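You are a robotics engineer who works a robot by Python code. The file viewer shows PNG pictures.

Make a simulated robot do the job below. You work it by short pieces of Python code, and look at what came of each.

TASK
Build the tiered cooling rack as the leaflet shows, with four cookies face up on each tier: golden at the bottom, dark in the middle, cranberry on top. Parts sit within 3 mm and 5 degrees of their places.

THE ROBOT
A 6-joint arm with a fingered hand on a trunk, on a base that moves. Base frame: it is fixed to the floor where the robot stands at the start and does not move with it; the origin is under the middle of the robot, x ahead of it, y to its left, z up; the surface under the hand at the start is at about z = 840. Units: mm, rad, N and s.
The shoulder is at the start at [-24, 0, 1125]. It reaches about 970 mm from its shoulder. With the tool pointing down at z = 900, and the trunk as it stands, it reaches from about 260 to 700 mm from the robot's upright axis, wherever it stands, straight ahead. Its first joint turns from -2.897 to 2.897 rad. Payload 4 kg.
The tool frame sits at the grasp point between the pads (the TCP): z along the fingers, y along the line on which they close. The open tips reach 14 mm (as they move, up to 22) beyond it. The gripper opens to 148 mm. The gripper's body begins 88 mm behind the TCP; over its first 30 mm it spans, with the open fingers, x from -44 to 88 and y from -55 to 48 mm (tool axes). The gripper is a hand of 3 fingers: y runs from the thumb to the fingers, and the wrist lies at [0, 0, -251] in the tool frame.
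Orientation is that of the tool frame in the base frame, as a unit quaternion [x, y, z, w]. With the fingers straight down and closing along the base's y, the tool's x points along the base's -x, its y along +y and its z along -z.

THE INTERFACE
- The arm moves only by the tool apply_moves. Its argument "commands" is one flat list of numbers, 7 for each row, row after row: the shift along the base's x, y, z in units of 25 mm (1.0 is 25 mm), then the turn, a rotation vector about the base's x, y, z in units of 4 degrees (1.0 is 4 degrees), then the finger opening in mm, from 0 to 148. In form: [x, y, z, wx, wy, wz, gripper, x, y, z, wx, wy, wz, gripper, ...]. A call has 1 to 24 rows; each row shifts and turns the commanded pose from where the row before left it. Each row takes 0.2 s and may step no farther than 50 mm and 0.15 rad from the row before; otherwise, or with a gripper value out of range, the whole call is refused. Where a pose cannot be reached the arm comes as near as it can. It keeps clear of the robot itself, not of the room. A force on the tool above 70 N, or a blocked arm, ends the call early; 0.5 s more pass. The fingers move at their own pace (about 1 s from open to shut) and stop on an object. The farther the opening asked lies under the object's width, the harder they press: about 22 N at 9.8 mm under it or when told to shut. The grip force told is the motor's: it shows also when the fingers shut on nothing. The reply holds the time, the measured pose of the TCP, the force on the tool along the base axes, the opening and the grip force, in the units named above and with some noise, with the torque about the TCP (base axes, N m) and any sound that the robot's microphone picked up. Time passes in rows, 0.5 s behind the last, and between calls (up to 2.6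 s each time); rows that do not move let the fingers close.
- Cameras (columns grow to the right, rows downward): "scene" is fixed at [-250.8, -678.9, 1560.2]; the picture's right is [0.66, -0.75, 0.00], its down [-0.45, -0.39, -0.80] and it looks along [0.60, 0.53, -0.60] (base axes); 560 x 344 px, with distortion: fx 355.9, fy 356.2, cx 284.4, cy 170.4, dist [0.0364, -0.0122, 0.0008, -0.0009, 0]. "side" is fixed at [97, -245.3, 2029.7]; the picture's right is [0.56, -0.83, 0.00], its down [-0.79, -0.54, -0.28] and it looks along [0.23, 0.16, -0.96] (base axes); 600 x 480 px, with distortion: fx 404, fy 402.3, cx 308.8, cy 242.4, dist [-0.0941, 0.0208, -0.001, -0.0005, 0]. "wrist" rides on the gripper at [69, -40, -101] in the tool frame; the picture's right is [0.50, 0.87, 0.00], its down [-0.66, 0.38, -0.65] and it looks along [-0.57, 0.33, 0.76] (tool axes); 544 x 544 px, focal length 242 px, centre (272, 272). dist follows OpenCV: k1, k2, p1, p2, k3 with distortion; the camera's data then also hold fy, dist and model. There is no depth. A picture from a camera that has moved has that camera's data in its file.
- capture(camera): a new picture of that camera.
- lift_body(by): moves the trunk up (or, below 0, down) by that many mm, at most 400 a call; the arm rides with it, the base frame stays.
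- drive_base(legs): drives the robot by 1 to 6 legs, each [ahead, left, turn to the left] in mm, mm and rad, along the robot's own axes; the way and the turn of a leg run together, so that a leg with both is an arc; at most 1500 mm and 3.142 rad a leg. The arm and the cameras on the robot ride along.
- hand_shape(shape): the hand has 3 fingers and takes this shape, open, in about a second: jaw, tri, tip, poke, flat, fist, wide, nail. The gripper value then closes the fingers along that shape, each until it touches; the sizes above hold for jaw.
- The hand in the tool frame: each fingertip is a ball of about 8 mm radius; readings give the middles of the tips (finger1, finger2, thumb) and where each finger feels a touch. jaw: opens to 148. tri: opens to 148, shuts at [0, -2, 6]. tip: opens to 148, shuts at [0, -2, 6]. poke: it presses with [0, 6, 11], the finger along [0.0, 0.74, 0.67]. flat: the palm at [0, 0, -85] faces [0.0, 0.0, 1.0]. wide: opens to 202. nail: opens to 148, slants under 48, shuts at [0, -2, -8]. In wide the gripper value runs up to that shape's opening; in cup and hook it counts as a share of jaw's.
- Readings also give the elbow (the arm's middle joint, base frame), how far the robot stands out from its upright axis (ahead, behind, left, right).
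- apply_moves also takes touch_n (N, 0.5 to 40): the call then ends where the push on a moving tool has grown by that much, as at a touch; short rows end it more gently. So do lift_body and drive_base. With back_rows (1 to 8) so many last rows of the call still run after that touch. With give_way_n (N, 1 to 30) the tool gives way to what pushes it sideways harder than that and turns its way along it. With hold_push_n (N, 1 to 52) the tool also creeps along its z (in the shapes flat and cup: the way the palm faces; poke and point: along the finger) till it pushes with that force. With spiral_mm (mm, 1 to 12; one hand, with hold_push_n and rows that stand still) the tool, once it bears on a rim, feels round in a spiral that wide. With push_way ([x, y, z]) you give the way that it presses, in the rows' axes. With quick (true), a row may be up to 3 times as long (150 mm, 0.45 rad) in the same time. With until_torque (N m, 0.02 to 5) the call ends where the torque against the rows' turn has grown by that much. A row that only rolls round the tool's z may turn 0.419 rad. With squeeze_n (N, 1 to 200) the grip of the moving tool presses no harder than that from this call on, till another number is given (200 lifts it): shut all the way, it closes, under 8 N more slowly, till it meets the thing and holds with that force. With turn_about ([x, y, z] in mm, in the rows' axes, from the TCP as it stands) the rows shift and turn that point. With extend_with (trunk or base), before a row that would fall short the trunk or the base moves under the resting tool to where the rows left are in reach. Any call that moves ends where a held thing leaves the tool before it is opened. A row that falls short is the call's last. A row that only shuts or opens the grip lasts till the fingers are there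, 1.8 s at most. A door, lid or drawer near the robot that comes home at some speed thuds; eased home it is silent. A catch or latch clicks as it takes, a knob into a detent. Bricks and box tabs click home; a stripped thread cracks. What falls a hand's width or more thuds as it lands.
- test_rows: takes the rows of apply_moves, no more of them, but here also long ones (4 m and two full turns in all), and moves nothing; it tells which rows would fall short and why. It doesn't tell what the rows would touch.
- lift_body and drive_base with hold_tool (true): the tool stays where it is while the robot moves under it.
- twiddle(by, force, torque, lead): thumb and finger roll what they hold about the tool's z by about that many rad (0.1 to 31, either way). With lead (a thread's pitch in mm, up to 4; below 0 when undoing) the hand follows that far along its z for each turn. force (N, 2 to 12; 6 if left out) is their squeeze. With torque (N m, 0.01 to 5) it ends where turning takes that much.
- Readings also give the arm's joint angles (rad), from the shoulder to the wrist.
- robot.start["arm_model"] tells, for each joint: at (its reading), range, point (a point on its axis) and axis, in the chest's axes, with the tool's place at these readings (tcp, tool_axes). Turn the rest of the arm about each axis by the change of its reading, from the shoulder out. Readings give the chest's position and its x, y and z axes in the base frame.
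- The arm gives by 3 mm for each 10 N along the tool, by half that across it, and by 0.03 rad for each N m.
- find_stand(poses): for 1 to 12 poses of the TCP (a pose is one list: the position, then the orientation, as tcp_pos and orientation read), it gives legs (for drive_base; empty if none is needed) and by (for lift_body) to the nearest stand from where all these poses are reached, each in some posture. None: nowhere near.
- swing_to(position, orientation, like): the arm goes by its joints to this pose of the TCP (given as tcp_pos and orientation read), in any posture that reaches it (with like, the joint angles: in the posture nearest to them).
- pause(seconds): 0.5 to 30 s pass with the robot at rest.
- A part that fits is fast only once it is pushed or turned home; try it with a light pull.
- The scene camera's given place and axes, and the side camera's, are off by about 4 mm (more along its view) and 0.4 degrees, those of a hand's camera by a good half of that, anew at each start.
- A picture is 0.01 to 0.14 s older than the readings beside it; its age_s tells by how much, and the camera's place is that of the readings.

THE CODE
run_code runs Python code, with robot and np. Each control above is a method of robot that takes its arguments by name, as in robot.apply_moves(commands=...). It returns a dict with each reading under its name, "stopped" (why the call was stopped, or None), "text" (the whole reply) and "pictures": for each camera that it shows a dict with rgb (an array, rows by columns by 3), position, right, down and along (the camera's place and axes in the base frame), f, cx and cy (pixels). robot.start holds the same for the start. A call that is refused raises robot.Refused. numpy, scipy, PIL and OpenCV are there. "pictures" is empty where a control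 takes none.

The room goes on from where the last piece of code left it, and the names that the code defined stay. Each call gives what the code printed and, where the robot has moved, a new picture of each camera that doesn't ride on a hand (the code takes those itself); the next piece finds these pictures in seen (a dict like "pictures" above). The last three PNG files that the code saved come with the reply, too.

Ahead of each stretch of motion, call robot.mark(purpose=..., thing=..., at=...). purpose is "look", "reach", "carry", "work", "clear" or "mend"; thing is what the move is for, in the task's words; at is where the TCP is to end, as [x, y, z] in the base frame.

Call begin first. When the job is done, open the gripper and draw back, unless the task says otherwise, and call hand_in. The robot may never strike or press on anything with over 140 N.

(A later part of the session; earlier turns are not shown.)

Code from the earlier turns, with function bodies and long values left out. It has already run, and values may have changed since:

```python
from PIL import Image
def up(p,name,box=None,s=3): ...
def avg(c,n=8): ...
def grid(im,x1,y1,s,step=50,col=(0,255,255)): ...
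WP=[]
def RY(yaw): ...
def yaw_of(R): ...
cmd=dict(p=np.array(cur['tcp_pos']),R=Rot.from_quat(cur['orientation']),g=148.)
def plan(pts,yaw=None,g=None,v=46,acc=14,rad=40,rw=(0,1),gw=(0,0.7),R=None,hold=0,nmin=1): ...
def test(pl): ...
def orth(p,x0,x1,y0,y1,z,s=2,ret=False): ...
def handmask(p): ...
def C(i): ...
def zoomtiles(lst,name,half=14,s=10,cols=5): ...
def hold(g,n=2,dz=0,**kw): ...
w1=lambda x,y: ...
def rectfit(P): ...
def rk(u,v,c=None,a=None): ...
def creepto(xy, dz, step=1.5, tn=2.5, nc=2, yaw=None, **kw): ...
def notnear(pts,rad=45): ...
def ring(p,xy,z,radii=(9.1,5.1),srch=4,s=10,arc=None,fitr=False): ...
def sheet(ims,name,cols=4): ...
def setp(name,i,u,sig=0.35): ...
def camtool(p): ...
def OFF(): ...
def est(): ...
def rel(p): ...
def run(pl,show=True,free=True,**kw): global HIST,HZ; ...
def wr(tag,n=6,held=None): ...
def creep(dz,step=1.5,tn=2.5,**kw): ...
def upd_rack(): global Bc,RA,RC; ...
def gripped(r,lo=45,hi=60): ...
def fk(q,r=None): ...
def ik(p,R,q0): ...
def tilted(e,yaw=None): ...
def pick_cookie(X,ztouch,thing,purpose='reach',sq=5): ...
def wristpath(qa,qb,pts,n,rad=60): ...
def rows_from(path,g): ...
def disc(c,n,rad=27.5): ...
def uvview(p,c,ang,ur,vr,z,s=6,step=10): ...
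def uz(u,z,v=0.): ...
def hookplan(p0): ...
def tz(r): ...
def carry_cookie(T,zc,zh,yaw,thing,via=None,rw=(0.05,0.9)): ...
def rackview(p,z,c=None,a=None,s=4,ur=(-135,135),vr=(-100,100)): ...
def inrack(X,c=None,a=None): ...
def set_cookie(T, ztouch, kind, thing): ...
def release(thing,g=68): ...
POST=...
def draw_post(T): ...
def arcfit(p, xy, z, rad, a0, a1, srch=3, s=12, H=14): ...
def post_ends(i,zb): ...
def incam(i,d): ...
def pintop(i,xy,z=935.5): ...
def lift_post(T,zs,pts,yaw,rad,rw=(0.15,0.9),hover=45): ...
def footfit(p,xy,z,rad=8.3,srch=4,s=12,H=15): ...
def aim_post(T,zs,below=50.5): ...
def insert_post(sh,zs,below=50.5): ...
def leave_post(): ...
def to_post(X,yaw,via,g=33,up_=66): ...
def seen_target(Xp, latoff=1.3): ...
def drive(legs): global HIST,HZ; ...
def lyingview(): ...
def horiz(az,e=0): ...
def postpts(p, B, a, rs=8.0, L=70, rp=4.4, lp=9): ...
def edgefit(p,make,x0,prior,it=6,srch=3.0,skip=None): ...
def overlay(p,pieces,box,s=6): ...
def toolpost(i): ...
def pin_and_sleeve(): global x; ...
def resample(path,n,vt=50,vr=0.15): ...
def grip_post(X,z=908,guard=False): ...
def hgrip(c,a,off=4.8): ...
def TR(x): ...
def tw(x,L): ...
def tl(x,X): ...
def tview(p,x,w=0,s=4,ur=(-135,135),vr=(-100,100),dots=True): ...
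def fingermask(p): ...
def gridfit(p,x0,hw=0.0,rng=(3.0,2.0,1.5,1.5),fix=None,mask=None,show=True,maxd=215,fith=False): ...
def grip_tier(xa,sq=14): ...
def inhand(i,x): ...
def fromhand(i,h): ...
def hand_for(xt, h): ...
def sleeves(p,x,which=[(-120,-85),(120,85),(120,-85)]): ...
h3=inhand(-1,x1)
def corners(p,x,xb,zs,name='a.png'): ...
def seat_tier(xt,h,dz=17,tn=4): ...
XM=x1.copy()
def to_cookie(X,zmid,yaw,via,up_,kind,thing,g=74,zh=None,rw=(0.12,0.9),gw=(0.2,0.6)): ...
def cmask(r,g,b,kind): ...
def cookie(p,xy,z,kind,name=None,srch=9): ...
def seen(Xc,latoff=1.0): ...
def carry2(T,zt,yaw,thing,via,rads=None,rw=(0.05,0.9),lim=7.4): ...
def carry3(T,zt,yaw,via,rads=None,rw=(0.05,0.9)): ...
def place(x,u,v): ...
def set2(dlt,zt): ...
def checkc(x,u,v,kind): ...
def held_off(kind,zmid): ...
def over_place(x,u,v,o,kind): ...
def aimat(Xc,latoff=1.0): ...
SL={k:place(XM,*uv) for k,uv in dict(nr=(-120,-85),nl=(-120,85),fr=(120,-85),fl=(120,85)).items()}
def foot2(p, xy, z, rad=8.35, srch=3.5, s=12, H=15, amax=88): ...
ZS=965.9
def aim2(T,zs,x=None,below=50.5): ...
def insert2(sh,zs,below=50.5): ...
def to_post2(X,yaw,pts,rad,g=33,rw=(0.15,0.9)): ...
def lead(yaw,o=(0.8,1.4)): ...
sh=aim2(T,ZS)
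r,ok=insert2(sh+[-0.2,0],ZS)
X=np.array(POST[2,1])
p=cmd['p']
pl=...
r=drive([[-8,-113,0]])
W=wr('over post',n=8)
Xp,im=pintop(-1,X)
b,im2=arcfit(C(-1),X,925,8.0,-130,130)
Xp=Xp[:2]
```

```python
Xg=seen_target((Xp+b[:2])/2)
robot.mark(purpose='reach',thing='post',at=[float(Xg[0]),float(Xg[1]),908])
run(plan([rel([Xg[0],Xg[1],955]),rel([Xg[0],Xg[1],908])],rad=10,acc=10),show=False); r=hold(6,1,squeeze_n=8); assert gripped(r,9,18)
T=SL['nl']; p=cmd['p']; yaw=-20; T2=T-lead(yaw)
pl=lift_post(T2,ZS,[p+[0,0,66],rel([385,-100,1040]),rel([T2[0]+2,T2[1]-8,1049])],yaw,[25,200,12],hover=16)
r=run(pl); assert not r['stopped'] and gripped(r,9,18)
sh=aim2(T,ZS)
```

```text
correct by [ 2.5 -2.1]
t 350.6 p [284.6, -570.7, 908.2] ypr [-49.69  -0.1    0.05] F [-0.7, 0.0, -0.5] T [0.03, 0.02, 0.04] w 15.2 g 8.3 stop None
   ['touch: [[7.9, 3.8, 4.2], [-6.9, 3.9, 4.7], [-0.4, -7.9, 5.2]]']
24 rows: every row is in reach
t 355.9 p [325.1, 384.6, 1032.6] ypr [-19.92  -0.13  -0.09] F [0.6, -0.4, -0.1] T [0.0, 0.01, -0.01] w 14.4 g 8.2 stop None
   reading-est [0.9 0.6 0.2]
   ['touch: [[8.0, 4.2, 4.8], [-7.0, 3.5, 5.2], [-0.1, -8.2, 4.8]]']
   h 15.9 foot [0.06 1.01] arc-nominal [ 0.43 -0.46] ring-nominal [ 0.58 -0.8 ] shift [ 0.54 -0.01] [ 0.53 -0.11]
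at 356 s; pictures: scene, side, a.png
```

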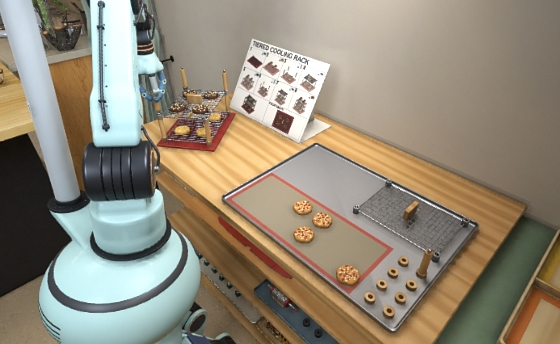

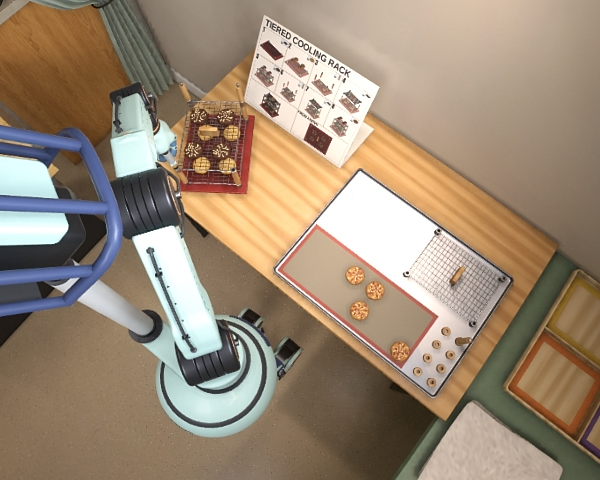

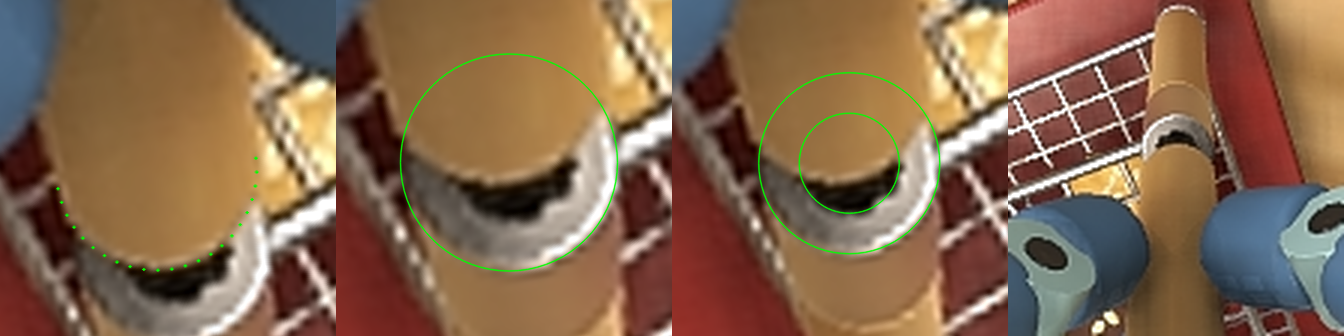

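```python
r,ok=insert2(sh+[-0.1,-0.15],ZS); print(ok)
if ok:
    W=leave_post(); up(W,'b.png',(200,135,340,320),4)
    X=np.array(POST[0,1]); p=cmd['p']
    Xp=to_post2(X,-55,[p+[0,0,60],rel([400,-50,1050])],[16,200])
```

```text
t 359.0 p [324.3, 383.1, 1016.3] ypr [-19.92  -0.11   0.02] F [0.3, -0.6, 1.0] T [-0.02, 0.0, 0.03] w 14.7 g 7.7 stop stopped in row 13: the force on the tool changed by as much as was asked; the commanded pose now lies on the row's line, as far along as the tool got
   above seat by -0.1
True
24 rows: every row is in reach
t 365.2 p [380.4, -577.5, 956.0] ypr [-54.51   0.05   0.1 ] F [-0.2, 0.2, -1.2] T [-0.02, 0.0, -0.02] w 33.3 g 0.0 stop None
   reading-est [ 0.2 -0.3 -1. ]
   post seen at [0.6 0. ] [0.5 0.2]
at 365 s; pictures: scene, side, b.png, a.png
```

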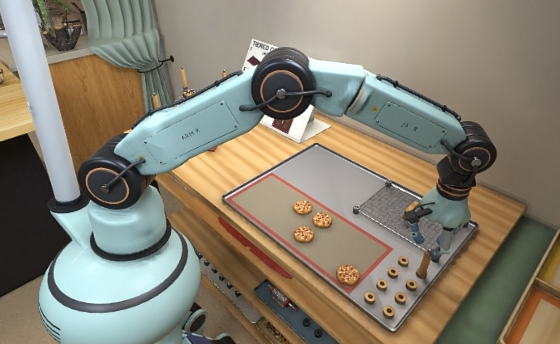

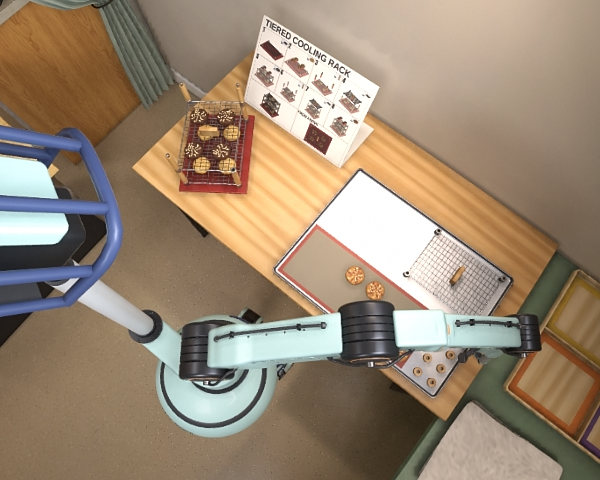

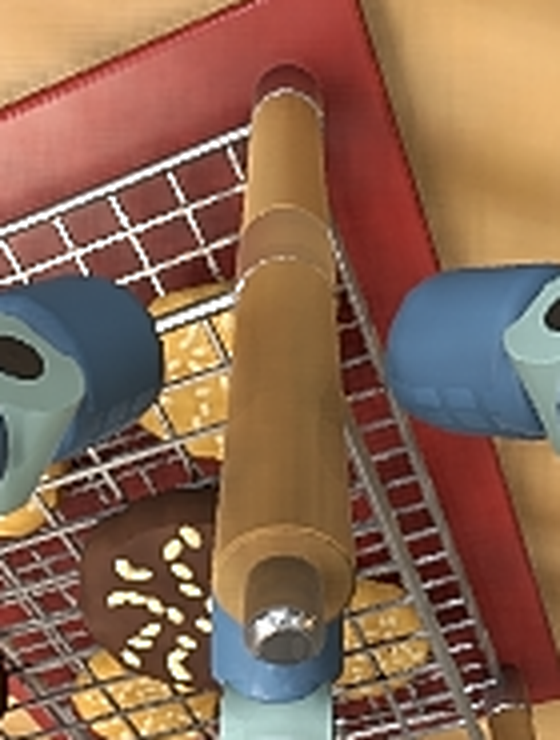

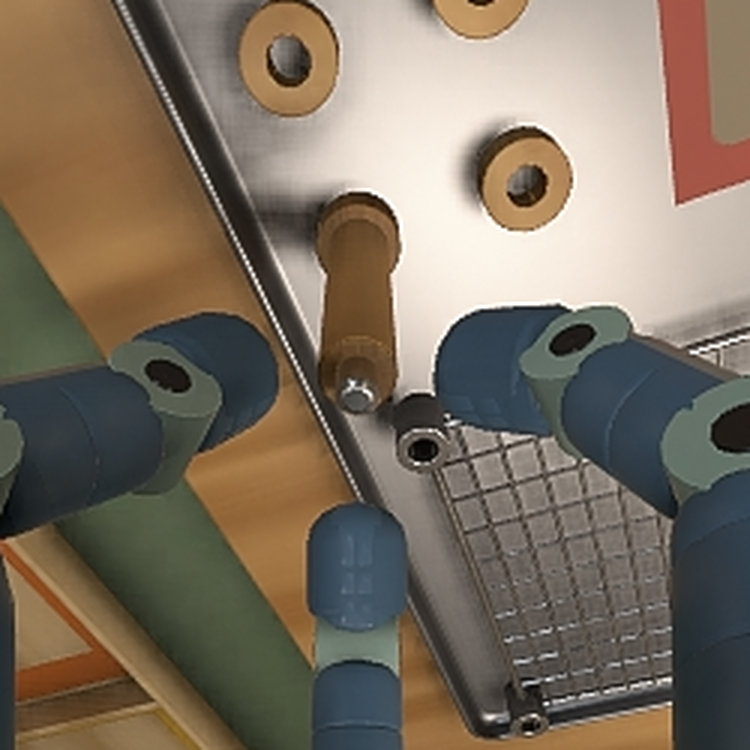

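```python
iB=len(WP)-1
r=grip_post(seen_target(Xp))
T=SL['nr']; p=cmd['p']; yaw=-15; T2=T-lead(yaw,(0.3,1.4))
pl=lift_post(T2,ZS,[p+[0,0,55],rel([400,-100,1035]),rel([T2[0],T2[1]-8,1049])],yaw,[25,200,12],hover=16)
r=run(pl); assert not r['stopped'] and gripped(r,9,18)
sh=aim2(T,ZS)
Image.fromarray(grid(orth(C(iB),420,660,-630,-320,865,3),660,-320,3,20)).save('b.png')
```

```text
correct by [ 0.1 -0.8]
t 367.7 p [380.0, -578.4, 907.8] ypr [-54.51  -0.05   0.15] F [0.4, 0.2, -0.1] T [0.01, 0.01, 0.03] w 14.1 g 8.4 stop None
   ['touch: [[6.1, 3.8, 6.2], [-8.1, 5.0, 4.6], [0.1, -7.9, 5.2]]']
21 rows: every row is in reach
t 372.4 p [412.4, 240.3, 1033.2] ypr [-14.82   0.     0.  ] F [0.6, 0.6, -0.7] T [0.01, 0.0, 0.0] w 14.0 g 8.2 stop None
   reading-est [-1.   1.   0.6]
   ['touch: [[7.3, 3.2, 5.3], [-8.5, 4.7, 5.4], [-0.8, -7.2, 5.8]]']
   h 16.7 foot [0.68 0.59] arc-nominal [3.3  1.18] ring-nominal [ 0.28 -1.29] shift [3.07 2.25] [3.55 1.37]
at 372 s; pictures: scene, side, a.png, b.png
```

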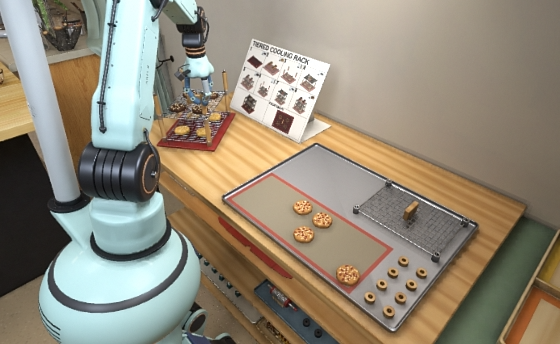

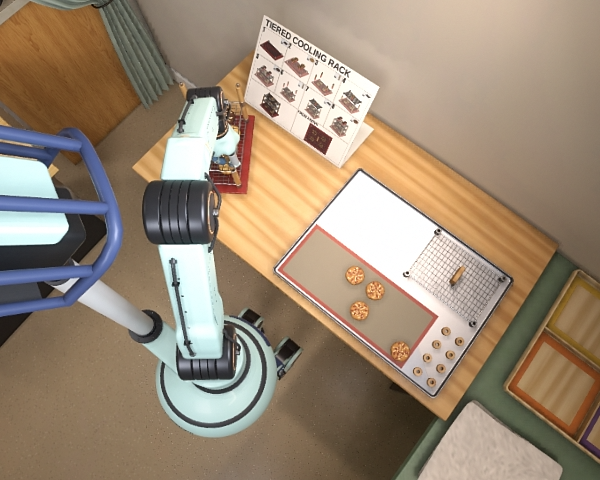

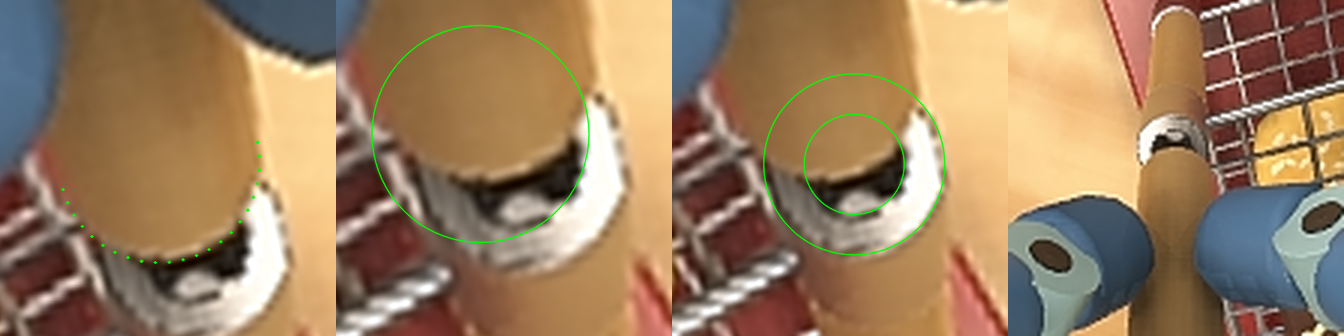

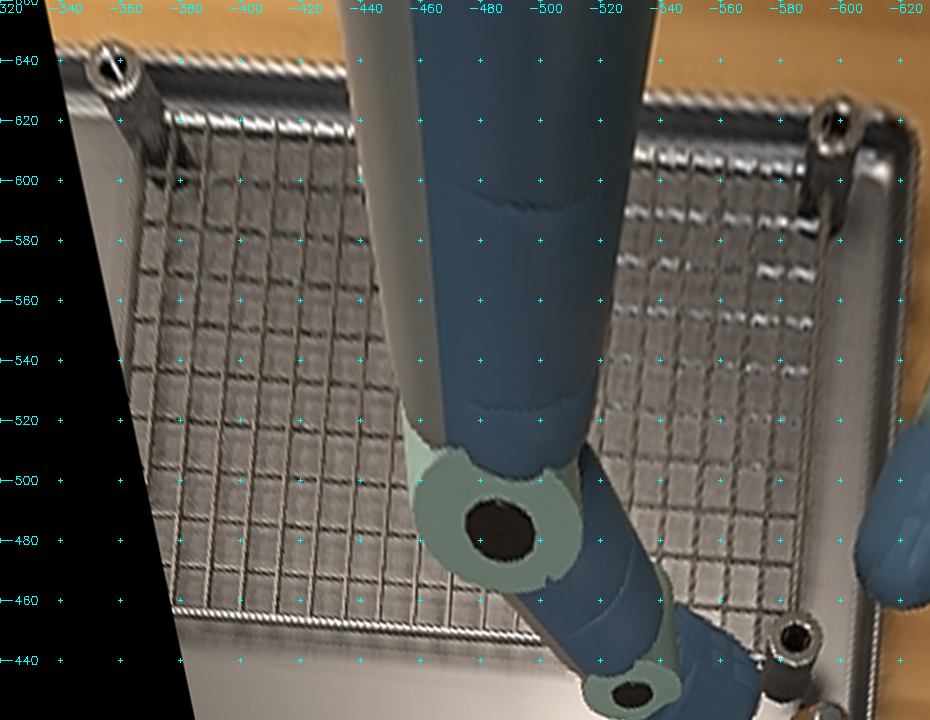

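```python
p=C(-1); t=WP[-1]['tcp']; b,_=foot2(p,t[:2],t[2]-50.5); a2,u,rr,im1=ring(p,T,ZS,radii=(9.05,5.0),srch=3); sh=(a2-b)[:2]; print(sh)
r,ok=insert2(sh,ZS); print(ok)
```

```text
[ 0.80442224 -0.92338499]
t 375.5 p [413.7, 237.8, 1014.7] ypr [-14.82   0.01   0.11] F [-0.2, 0.0, 1.2] T [-0.02, 0.02, 0.02] w 14.1 g 8.0 stop stopped in row 13: the force on the tool changed by as much as was asked; the commanded pose now lies on the row's line, as far along as the tool got
   above seat by -1.7
True
at 376 s; pictures: scene, side, b.png
```

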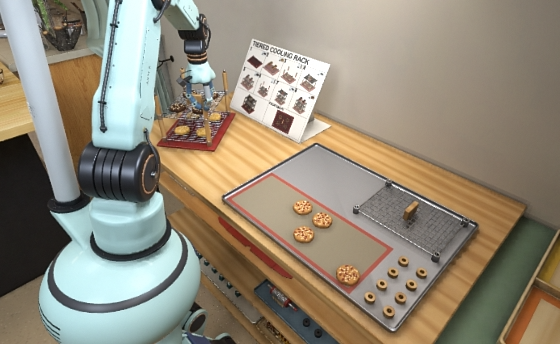

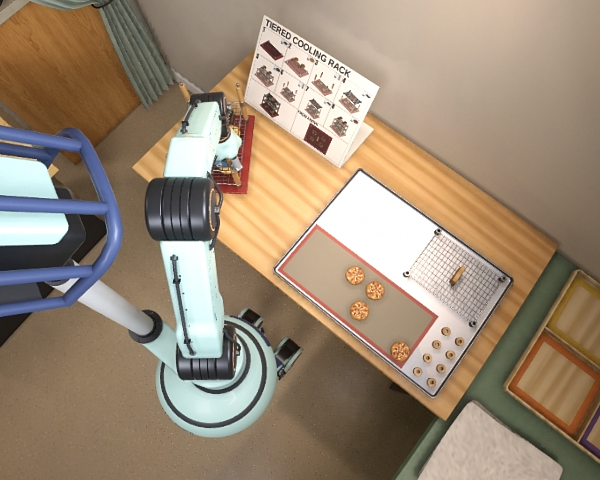

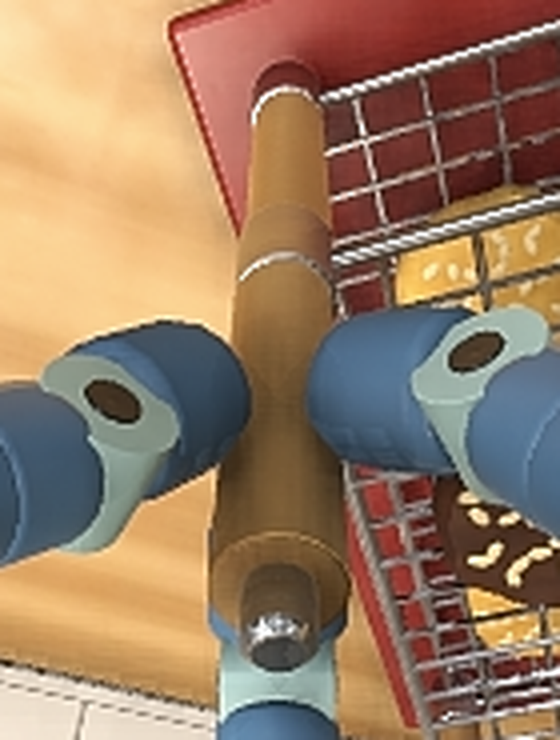

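```python
W=leave_post(); up(W,'b.png',(200,135,340,320),4)
xB=np.array([542.5,-471,853,85.6,0,0]); X=hgrip(xB,xB[3]); p=cmd['p']
robot.mark(purpose='reach',thing='tier',at=[float(X[0]),float(X[1]),882])
pl=plan([p+[0,0,60],rel([470,-50,1050]),rel([X[0],X[1],960]),rel([X[0],X[1],923])],yaw=xB[3]-90,g=52,rad=[16,200,25],rw=(0.15,0.9),gw=(0.2,0.6),v=49.5,acc=17); test(pl)
r=run(pl)
W=wr('over tier B',n=10); xB=gridfit(C(-1),xB,hw=1.0,maxd=290,rng=(4,3,2,1.5,1.2)); sleeves(C(-1),xB)
Image.fromarray(tview(C(-1),xB)).save('a.png')
```

```text
19 rows: every row is in reach
t 381.0 p [543.0, -468.3, 922.2] ypr [-4.36  0.22 -0.35] F [-0.1, -0.5, -0.4] T [0.03, 0.01, -0.01] w 52.3 g 0.0 stop None
   reading-est [ 0.1 -1.9 -0.4]
   grid [ 539.89 -471.04  855.48   85.45   -0.21    0.19    1.  ] n 239 med 0.11 sd [0.03 0.03 0.05 0.02 0.04 0.06]
   sleeve (-120, -85) [-0.27 -0.27  0.  ]
   sleeve (120, 85) [-0.61  0.03  0.  ]
   sleeve (120, -85) [ 0.08 -0.04 -0.  ]
at 381 s; pictures: scene, side, b.png, a.png
```

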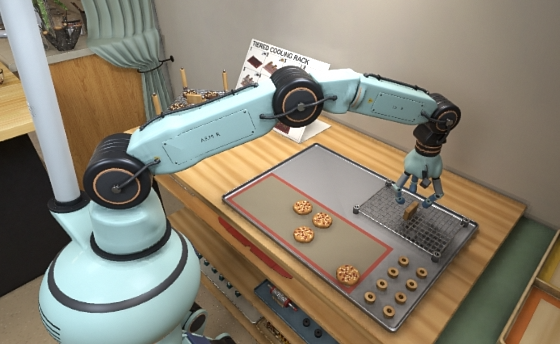

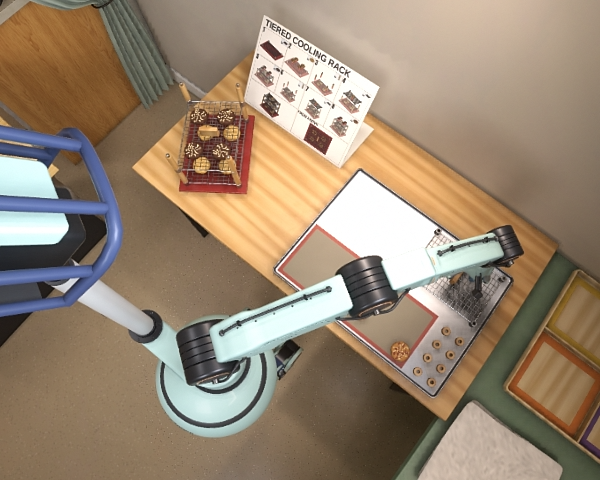

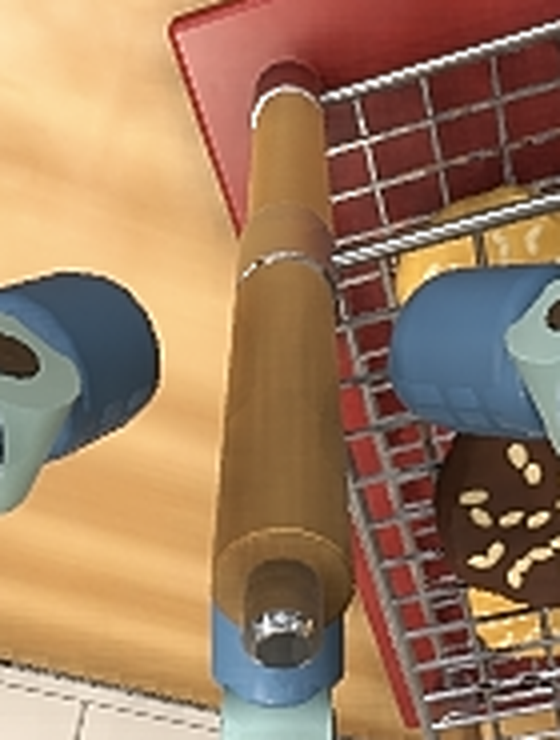

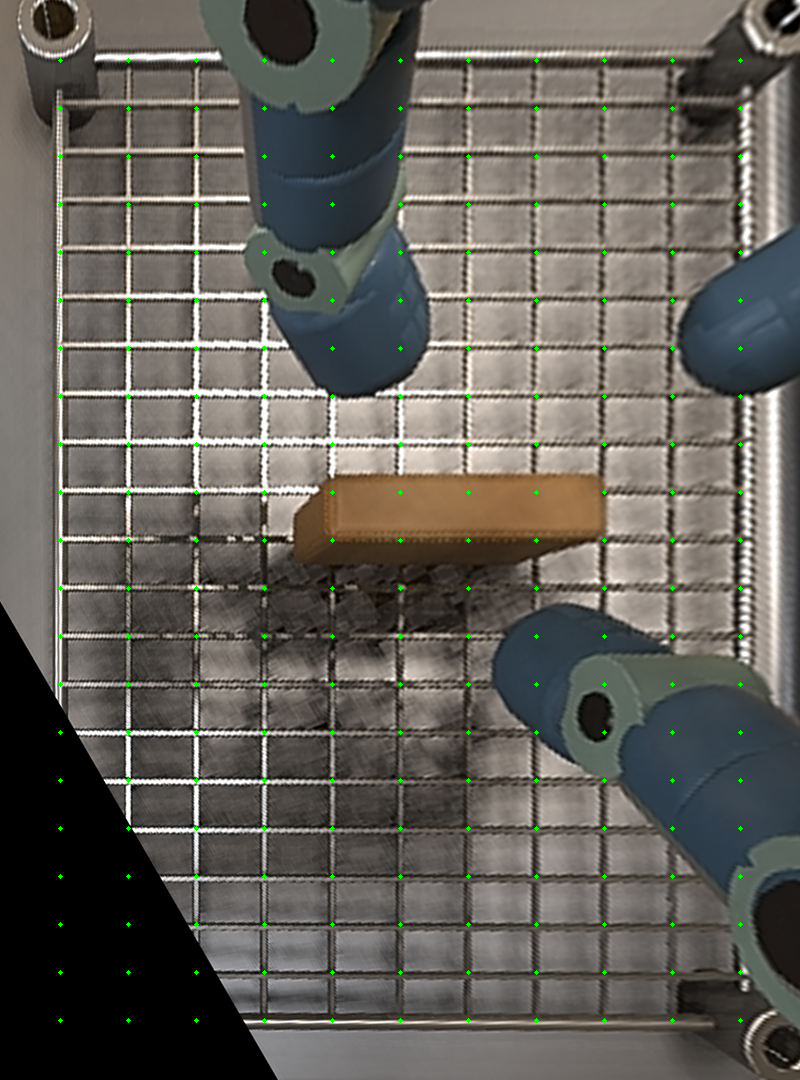

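```python
H=tw(xB,[0,0,24.]); X=seen_target(hgrip(H,xB[3],5.2)); z=H[2]+5.0
yaw=yaw_of(cmd['R'])+(((xB[3]-90)-yaw_of(WP[-1]['Rt'])+90)%180-90)
robot.mark(purpose='reach',thing='tier',at=[float(X[0]),float(X[1]),float(z)])
run(plan([rel([X[0],X[1],z+25]),rel([X[0],X[1],z])],yaw=yaw,g=44,rad=10,acc=10,rw=(0,0.5),gw=(0,0.8)),show=False)
r=hold(2,4,squeeze_n=14); print(r['fingertips'])
assert gripped(r,10,20) and r['gripper_force']>12
W=wr('tier gripped',n=8); xg=gridfit(C(-1),xB,hw=1.0,maxd=290); h0=inhand(-1,xg); print(h0[0].round(2))
robot.mark(purpose='carry',thing='tier',at=[477.,378.,1075.])
r=run(plan([cmd['p']+[0,0,45]],acc=7,hold=1)); print(r['fingertips'])
W=wr('tier lifted',n=10); up(W,'a.png',None,2); x1=gridfit(C(-1),fromhand(-1,h0),hw=1.0,maxd=290); h1=inhand(-1,x1); print(h1[0].round(2),np.degrees((h1[1]*h0[1].inv()).as_rotvec()).round(2)); sleeves(C(-1),x1)
```

```text
correct by [-2.3  0.4]
t 384.3 p [541.4, -465.5, 883.4] ypr [-4.36  0.22 -0.35] F [0.2, -0.5, -0.8] T [-0.04, -0.03, 0.02] w 17.5 g 14.0 stop None
   ['touch: [[2.4, 2.1, 4.8], [-6.1, 2.7, 1.8], [-0.6, -15.2, 4.7]]']
[[3.1, 5.0, 3.7], [-8.8, 6.0, 2.9], [0.7, -19.3, 6.1]]
   grid [ 540.71 -472.62  854.97   85.66   -0.39   -0.05    1.  ] n 184 med 0.11 sd [0.03 0.03 0.05 0.02 0.05 0.09]
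[-0.16 -6.41 28.92]
t 385.9 p [541.1, -466.6, 929.0] ypr [-4.36  0.22 -0.35] F [0.7, -0.4, -2.7] T [0.01, 0.02, 0.0] w 16.1 g 13.8 stop None
   reading-est [ 0.4 -0.6 -0.2]
   ['touch: [[1.5, 1.8, 3.8], -, [-0.4, -14.3, 7.0]]']
[[3.1, 5.0, 3.7], [-8.2, 5.6, 2.2], [0.7, -19.3, 6.1]]
   grid [ 540.35 -472.13  900.44   84.01   -2.3    -0.04    1.  ] n 186 med 0.1 sd [0.02 0.03 0.04 0.02 0.03 0.03]
[-0.49 -5.4  28.8 ] [-1.97 -0.12  1.64]
   sleeve (-120, -85) [ 0.04  0.43 -0.  ]
   sleeve (120, 85) [-0.78  0.17  0.03]
   sleeve (120, -85) [-0.31  0.24  0.01]
at 386 s; pictures: scene, side, a.png
```

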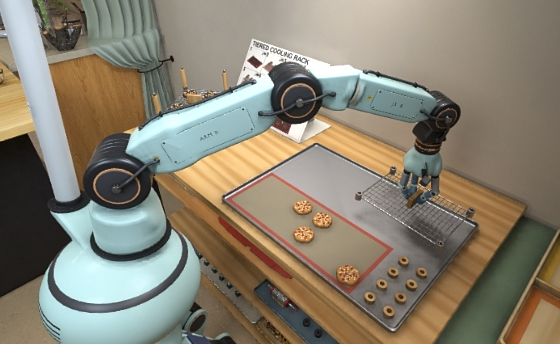

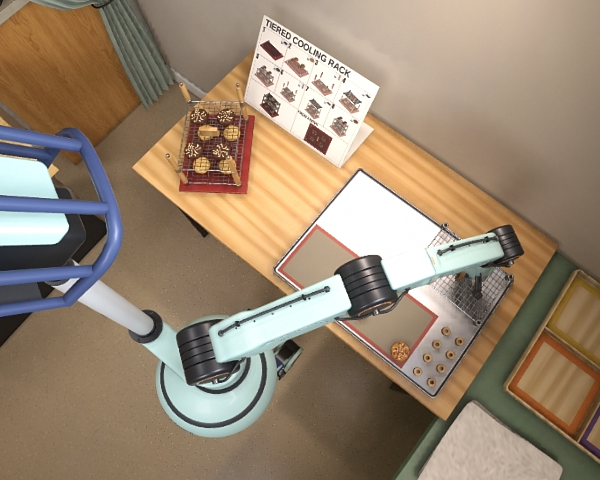

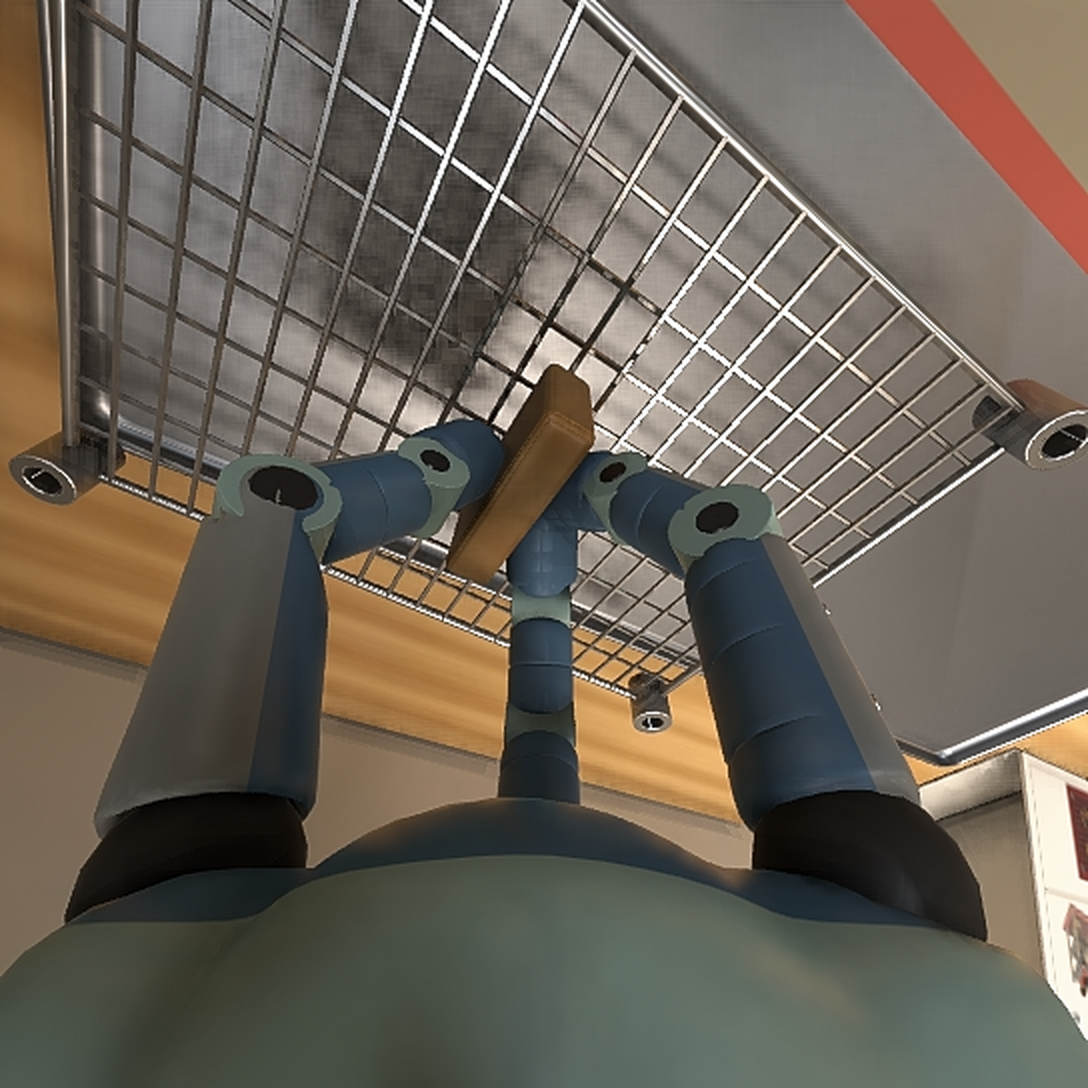

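```python
xt=np.array([471.4,375.4,1045+10.5+16,31.8,-0.25,0])
pn,Rn=hand_for(xt,h1); print(pn,np.degrees((Rn*RY(yaw_of(Rn)).inv()).as_rotvec()),yaw_of(Rn))
pl=plan([rel([535,-440,965]),rel([492,40,1119]),pn+[0,-15,16],pn],R=Rn,rad=[40,120,14],rw=(0.05,0.8),v=46,acc=9); test(pl)
assert len(pl[0])<=24
r=run(pl); print(r['fingertips'])
W=wr('tier B over posts',n=10); up(W,'b.png',None,2); p=C(-1); x1=gridfit(p,fromhand(-1,h1),hw=1.0,maxd=290); x1=gridfit(p,x1,hw=1.0,maxd=290,rng=(1.2,1.0)); h3=inhand(-1,x1); print(h3[0].round(2),np.degrees((h3[1]*h1[1].inv()).as_rotvec()).round(2))
corners(p,x1,XM,1036)
```

```text
[ 476.89402341  379.52424448 1100.72873479] [-1.04640485  1.76377     0.0015962 ] -56.82563749662642
25 rows: every row is in reach
Traceback (most recent call last):
  File "code136", line 4, in <module>
    assert len(pl[0])<=24
           ^^^^^^^^^^^^^^
AssertionError
at 386 s; pictures: scene, side
```

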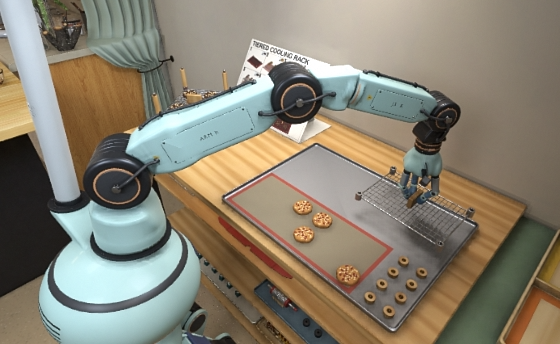

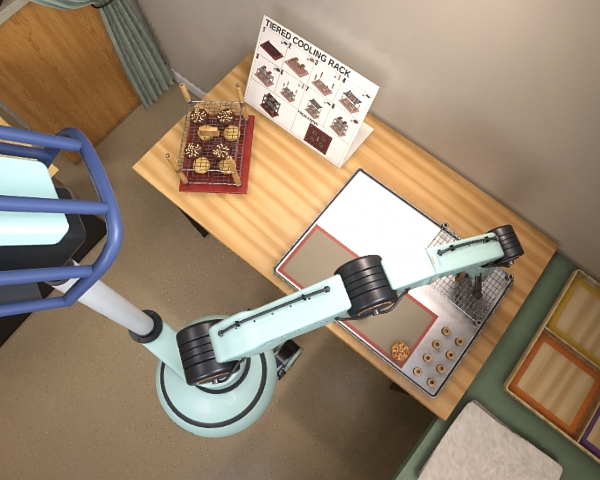

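```python
pl=plan([rel([535,-440,965]),rel([492,40,1119]),pn+[0,-15,16],pn],R=Rn,rad=[40,120,14],rw=(0.05,0.8),v=49,acc=9.5); test(pl)
assert len(pl[0])<=24
r=run(pl); print(r['fingertips'])
W=wr('tier B over posts',n=10); up(W,'b.png',None,2); p=C(-1); x1=gridfit(p,fromhand(-1,h1),hw=1.0,maxd=290); x1=gridfit(p,x1,hw=1.0,maxd=290,rng=(1.2,1.0)); h3=inhand(-1,x1); print(h3[0].round(2),np.degrees((h3[1]*h1[1].inv()).as_rotvec()).round(2))
corners(p,x1,XM,1036)
```

```text
23 rows: every row is in reach
t 390.9 p [476.3, 379.7, 1100.3] ypr [-56.72   0.09  -2.  ] F [-1.2, -0.6, -1.9] T [0.03, 0.02, 0.02] w 16.5 g 13.9 stop None
   reading-est [-0.7 -0.1  0.2]
   ['touch: [[-0.1, 1.6, 5.2], -, [-0.6, -14.1, 5.4]]']
[[3.0, 5.0, 4.6], [-8.2, 5.6, 2.2], [0.7, -19.3, 6.1]]
   grid [ 471.34  375.39 1071.84   31.82   -0.73   -0.55    1.  ] n 162 med 0.22 sd [0.09 0.09 0.1  0.06 0.09 0.1 ]
   grid [ 471.34  375.4  1071.84   31.82   -0.72   -0.55    1.  ] n 162 med 0.21 sd [0.09 0.09 0.09 0.05 0.09 0.09]
[-0.55 -5.29 29.04] [-0.23 -0.43 -0.22]
   sleeve (-120, -85) [-0.27  0.27  0.01]
   sleeve (120, 85) [-0.27 -0.17  0.  ]
   sleeve (120, -85) [-1.15  0.59  0.02]
at 391 s; pictures: scene, side, b.png, a.png
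```

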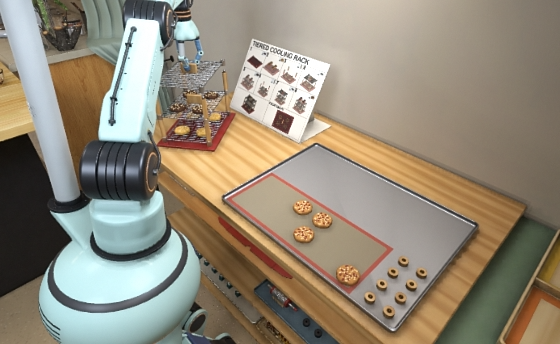

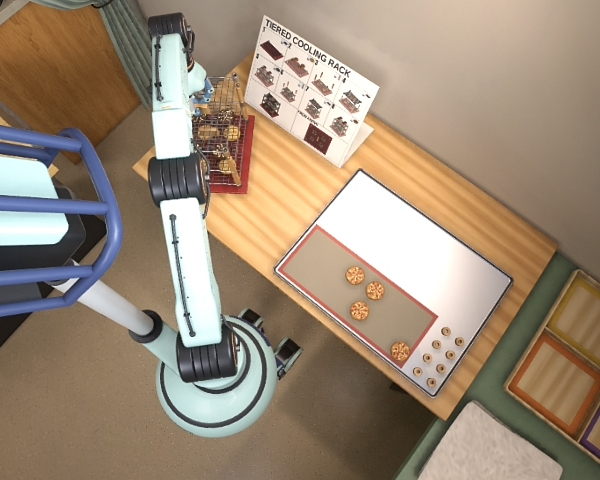

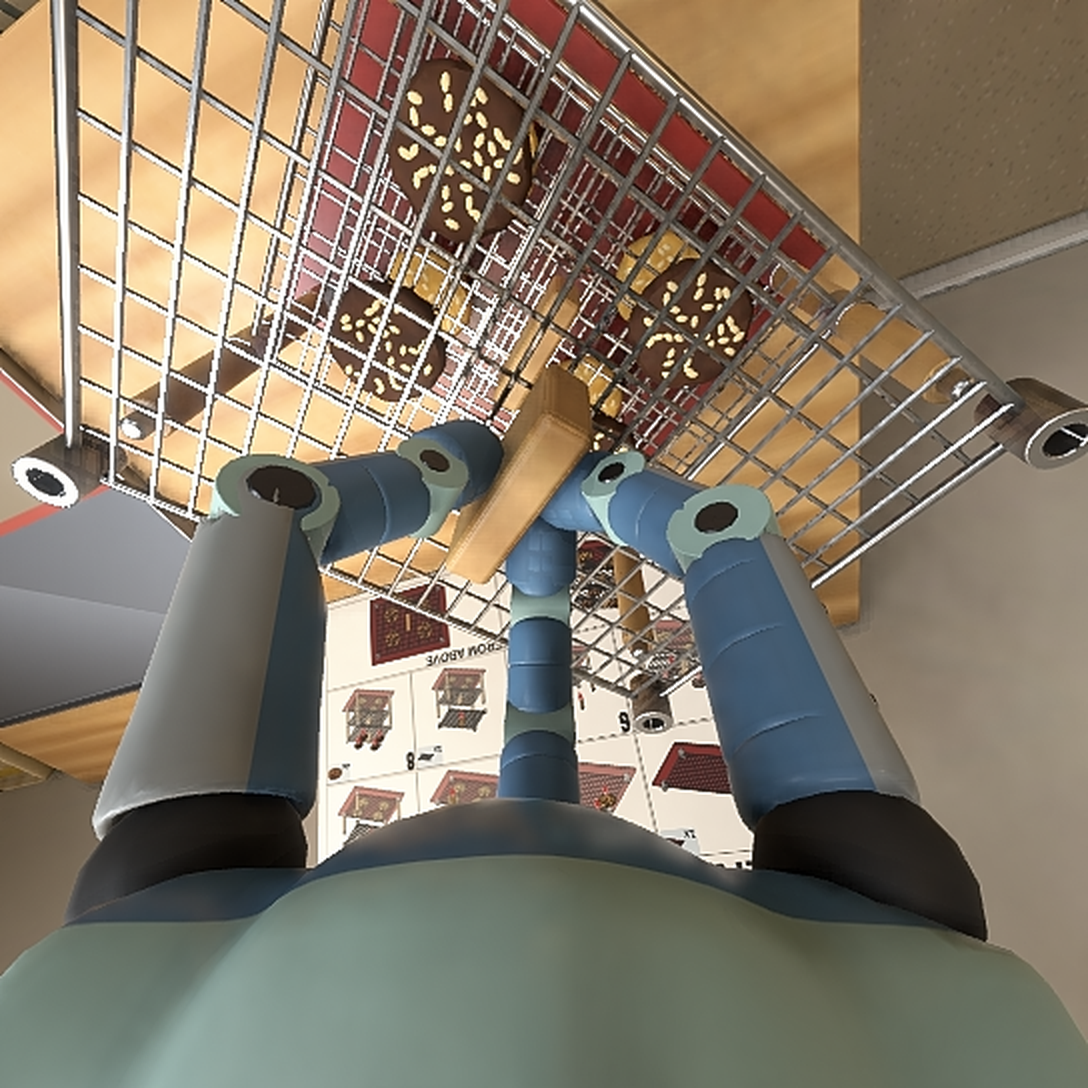

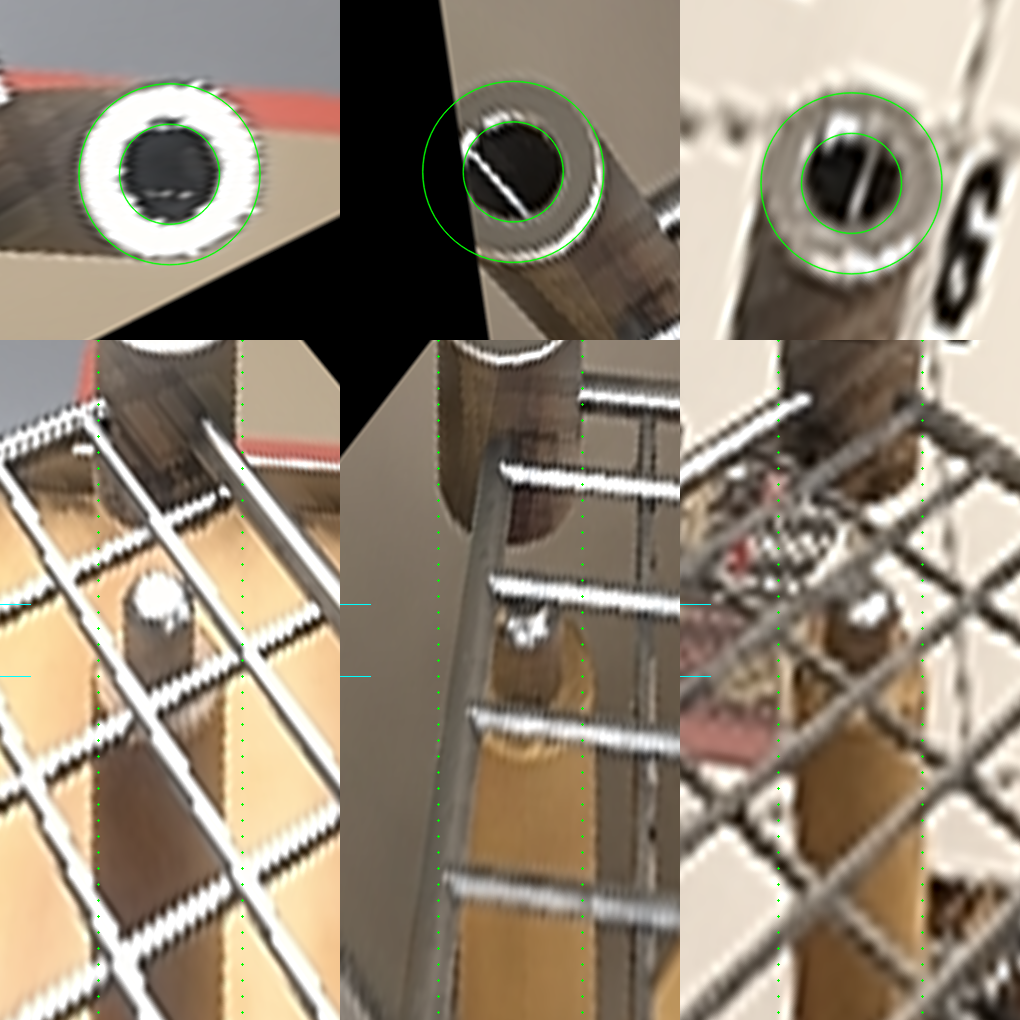

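```python
xt=x1.copy(); xt[:2]=place(x1,0.1,-2.05); xt[2]=1058.8; xt[3]-=0.05; xt[4]=-0.3; xt[5]=-0.25
pn,Rn=hand_for(xt,h3)
robot.mark(purpose='carry',thing='tier',at=[float(pn[0]),float(pn[1]),1075.])
r=run(plan([pn],R=Rn,acc=3,rw=(0,0.7),hold=1))
W=wr('tier B at pins',n=10); p=C(-1); x1=gridfit(p,fromhand(-1,h3),hw=1.0,maxd=290,rng=(1.5,1.2,1.0)); h4=inhand(-1,x1); print(h4[0].round(2),np.degrees((h4[1]*h3[1].inv()).as_rotvec()).round(2))
XT=XM.copy(); XT[:2]=place(XM,0.4,-2.1)
corners(p,x1,XT,1036)
```

```text
t 392.2 p [478.8, 377.8, 1086.6] ypr [-56.72   0.28  -2.62] F [-0.1, -0.7, -1.7] T [0.01, -0.02, -0.03] w 16.5 g 14.0 stop None
   reading-est [ 0.4 -0.2 -0.3]
   ['touch: [[0.5, 2.1, 5.2], -, [-0.1, -13.9, 4.4]]']
   grid [ 473.16  373.86 1058.21   31.81   -0.32   -0.62    1.  ] n 162 med 0.22 sd [0.09 0.09 0.1  0.05 0.08 0.1 ]
[-0.53 -5.42 29.05] [-0.08  0.04 -0.04]
   sleeve (-120, -85) [-0.27  0.13  0.  ]
   sleeve (120, 85) [-0.27 -0.27 -0.  ]
   sleeve (120, -85) [-0.99  0.49  0.01]
at 392 s; pictures: scene, side, a.png
```

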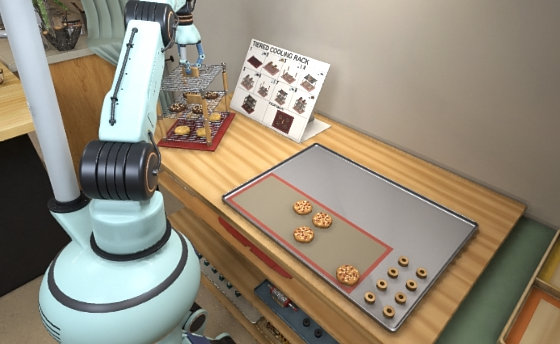

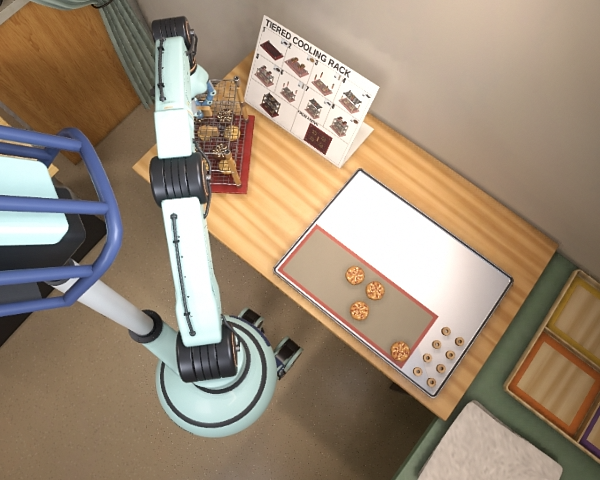

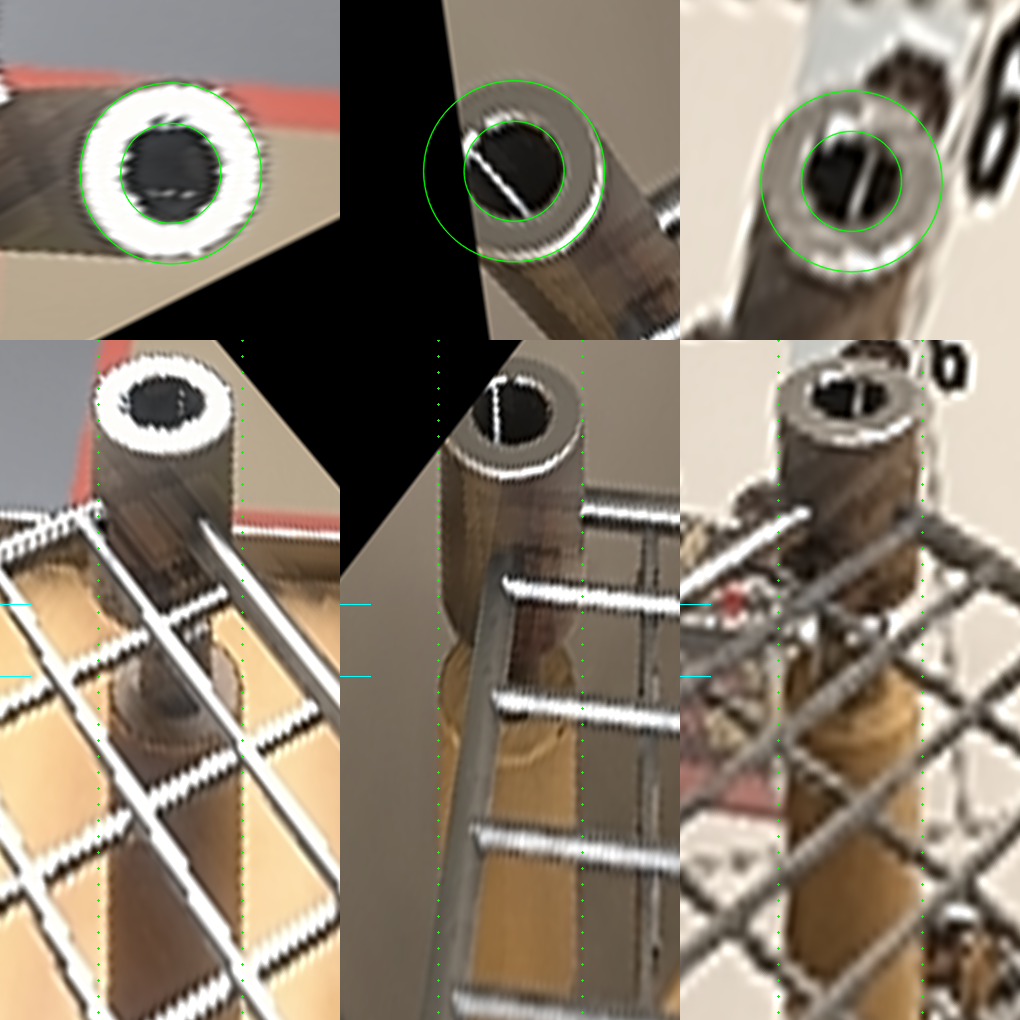

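```python
xt=x1.copy(); xt[:2]=place(x1,-1.05,0.48); xt[2]-=1.5; xt[3]-=0.06; xt[4]=-0.3; xt[5]=-0.3
r=seat_tier(xt,h4,dz=16.5)
W=wr('tier B down',n=10); p=C(-1); x1=gridfit(p,fromhand(-1,h4),hw=1.0,maxd=290,rng=(3,2,1.2,1.0)); h5=inhand(-1,x1); print(h5[0].round(2),np.degrees((h5[1]*h4[1].inv()).as_rotvec()).round(2))
corners(p,x1,XT,1034); up(avg('scene',8),'b.png',(140,40,260,160),8)
```

```text
t 394.4 p [476.6, 377.6, 1080.6] ypr [-56.74   0.73  -2.74] F [-1.0, 0.1, -0.9] T [0.07, 0.0, 0.01] w 16.5 g 14.2 stop stopped in row 8: the force on the tool changed by as much as was asked; the commanded pose now lies on the row's line, as far along as the tool got
   grid [ 470.77  373.74 1052.07   31.94    0.6     1.81    1.  ] n 160 med 0.26 sd [0.1  0.12 0.12 0.06 0.11 0.11]
[ 0.16 -5.86 29.01] [ 0.77  1.85 -0.16]
   sleeve (-120, -85) [-0.25 -0.08  0.  ]
   sleeve (120, 85) [-0.3  -0.15  0.  ]
   sleeve (120, -85) [-0.89  0.77 -0.03]
at 394 s; pictures: scene, side, a.png, b.png
```

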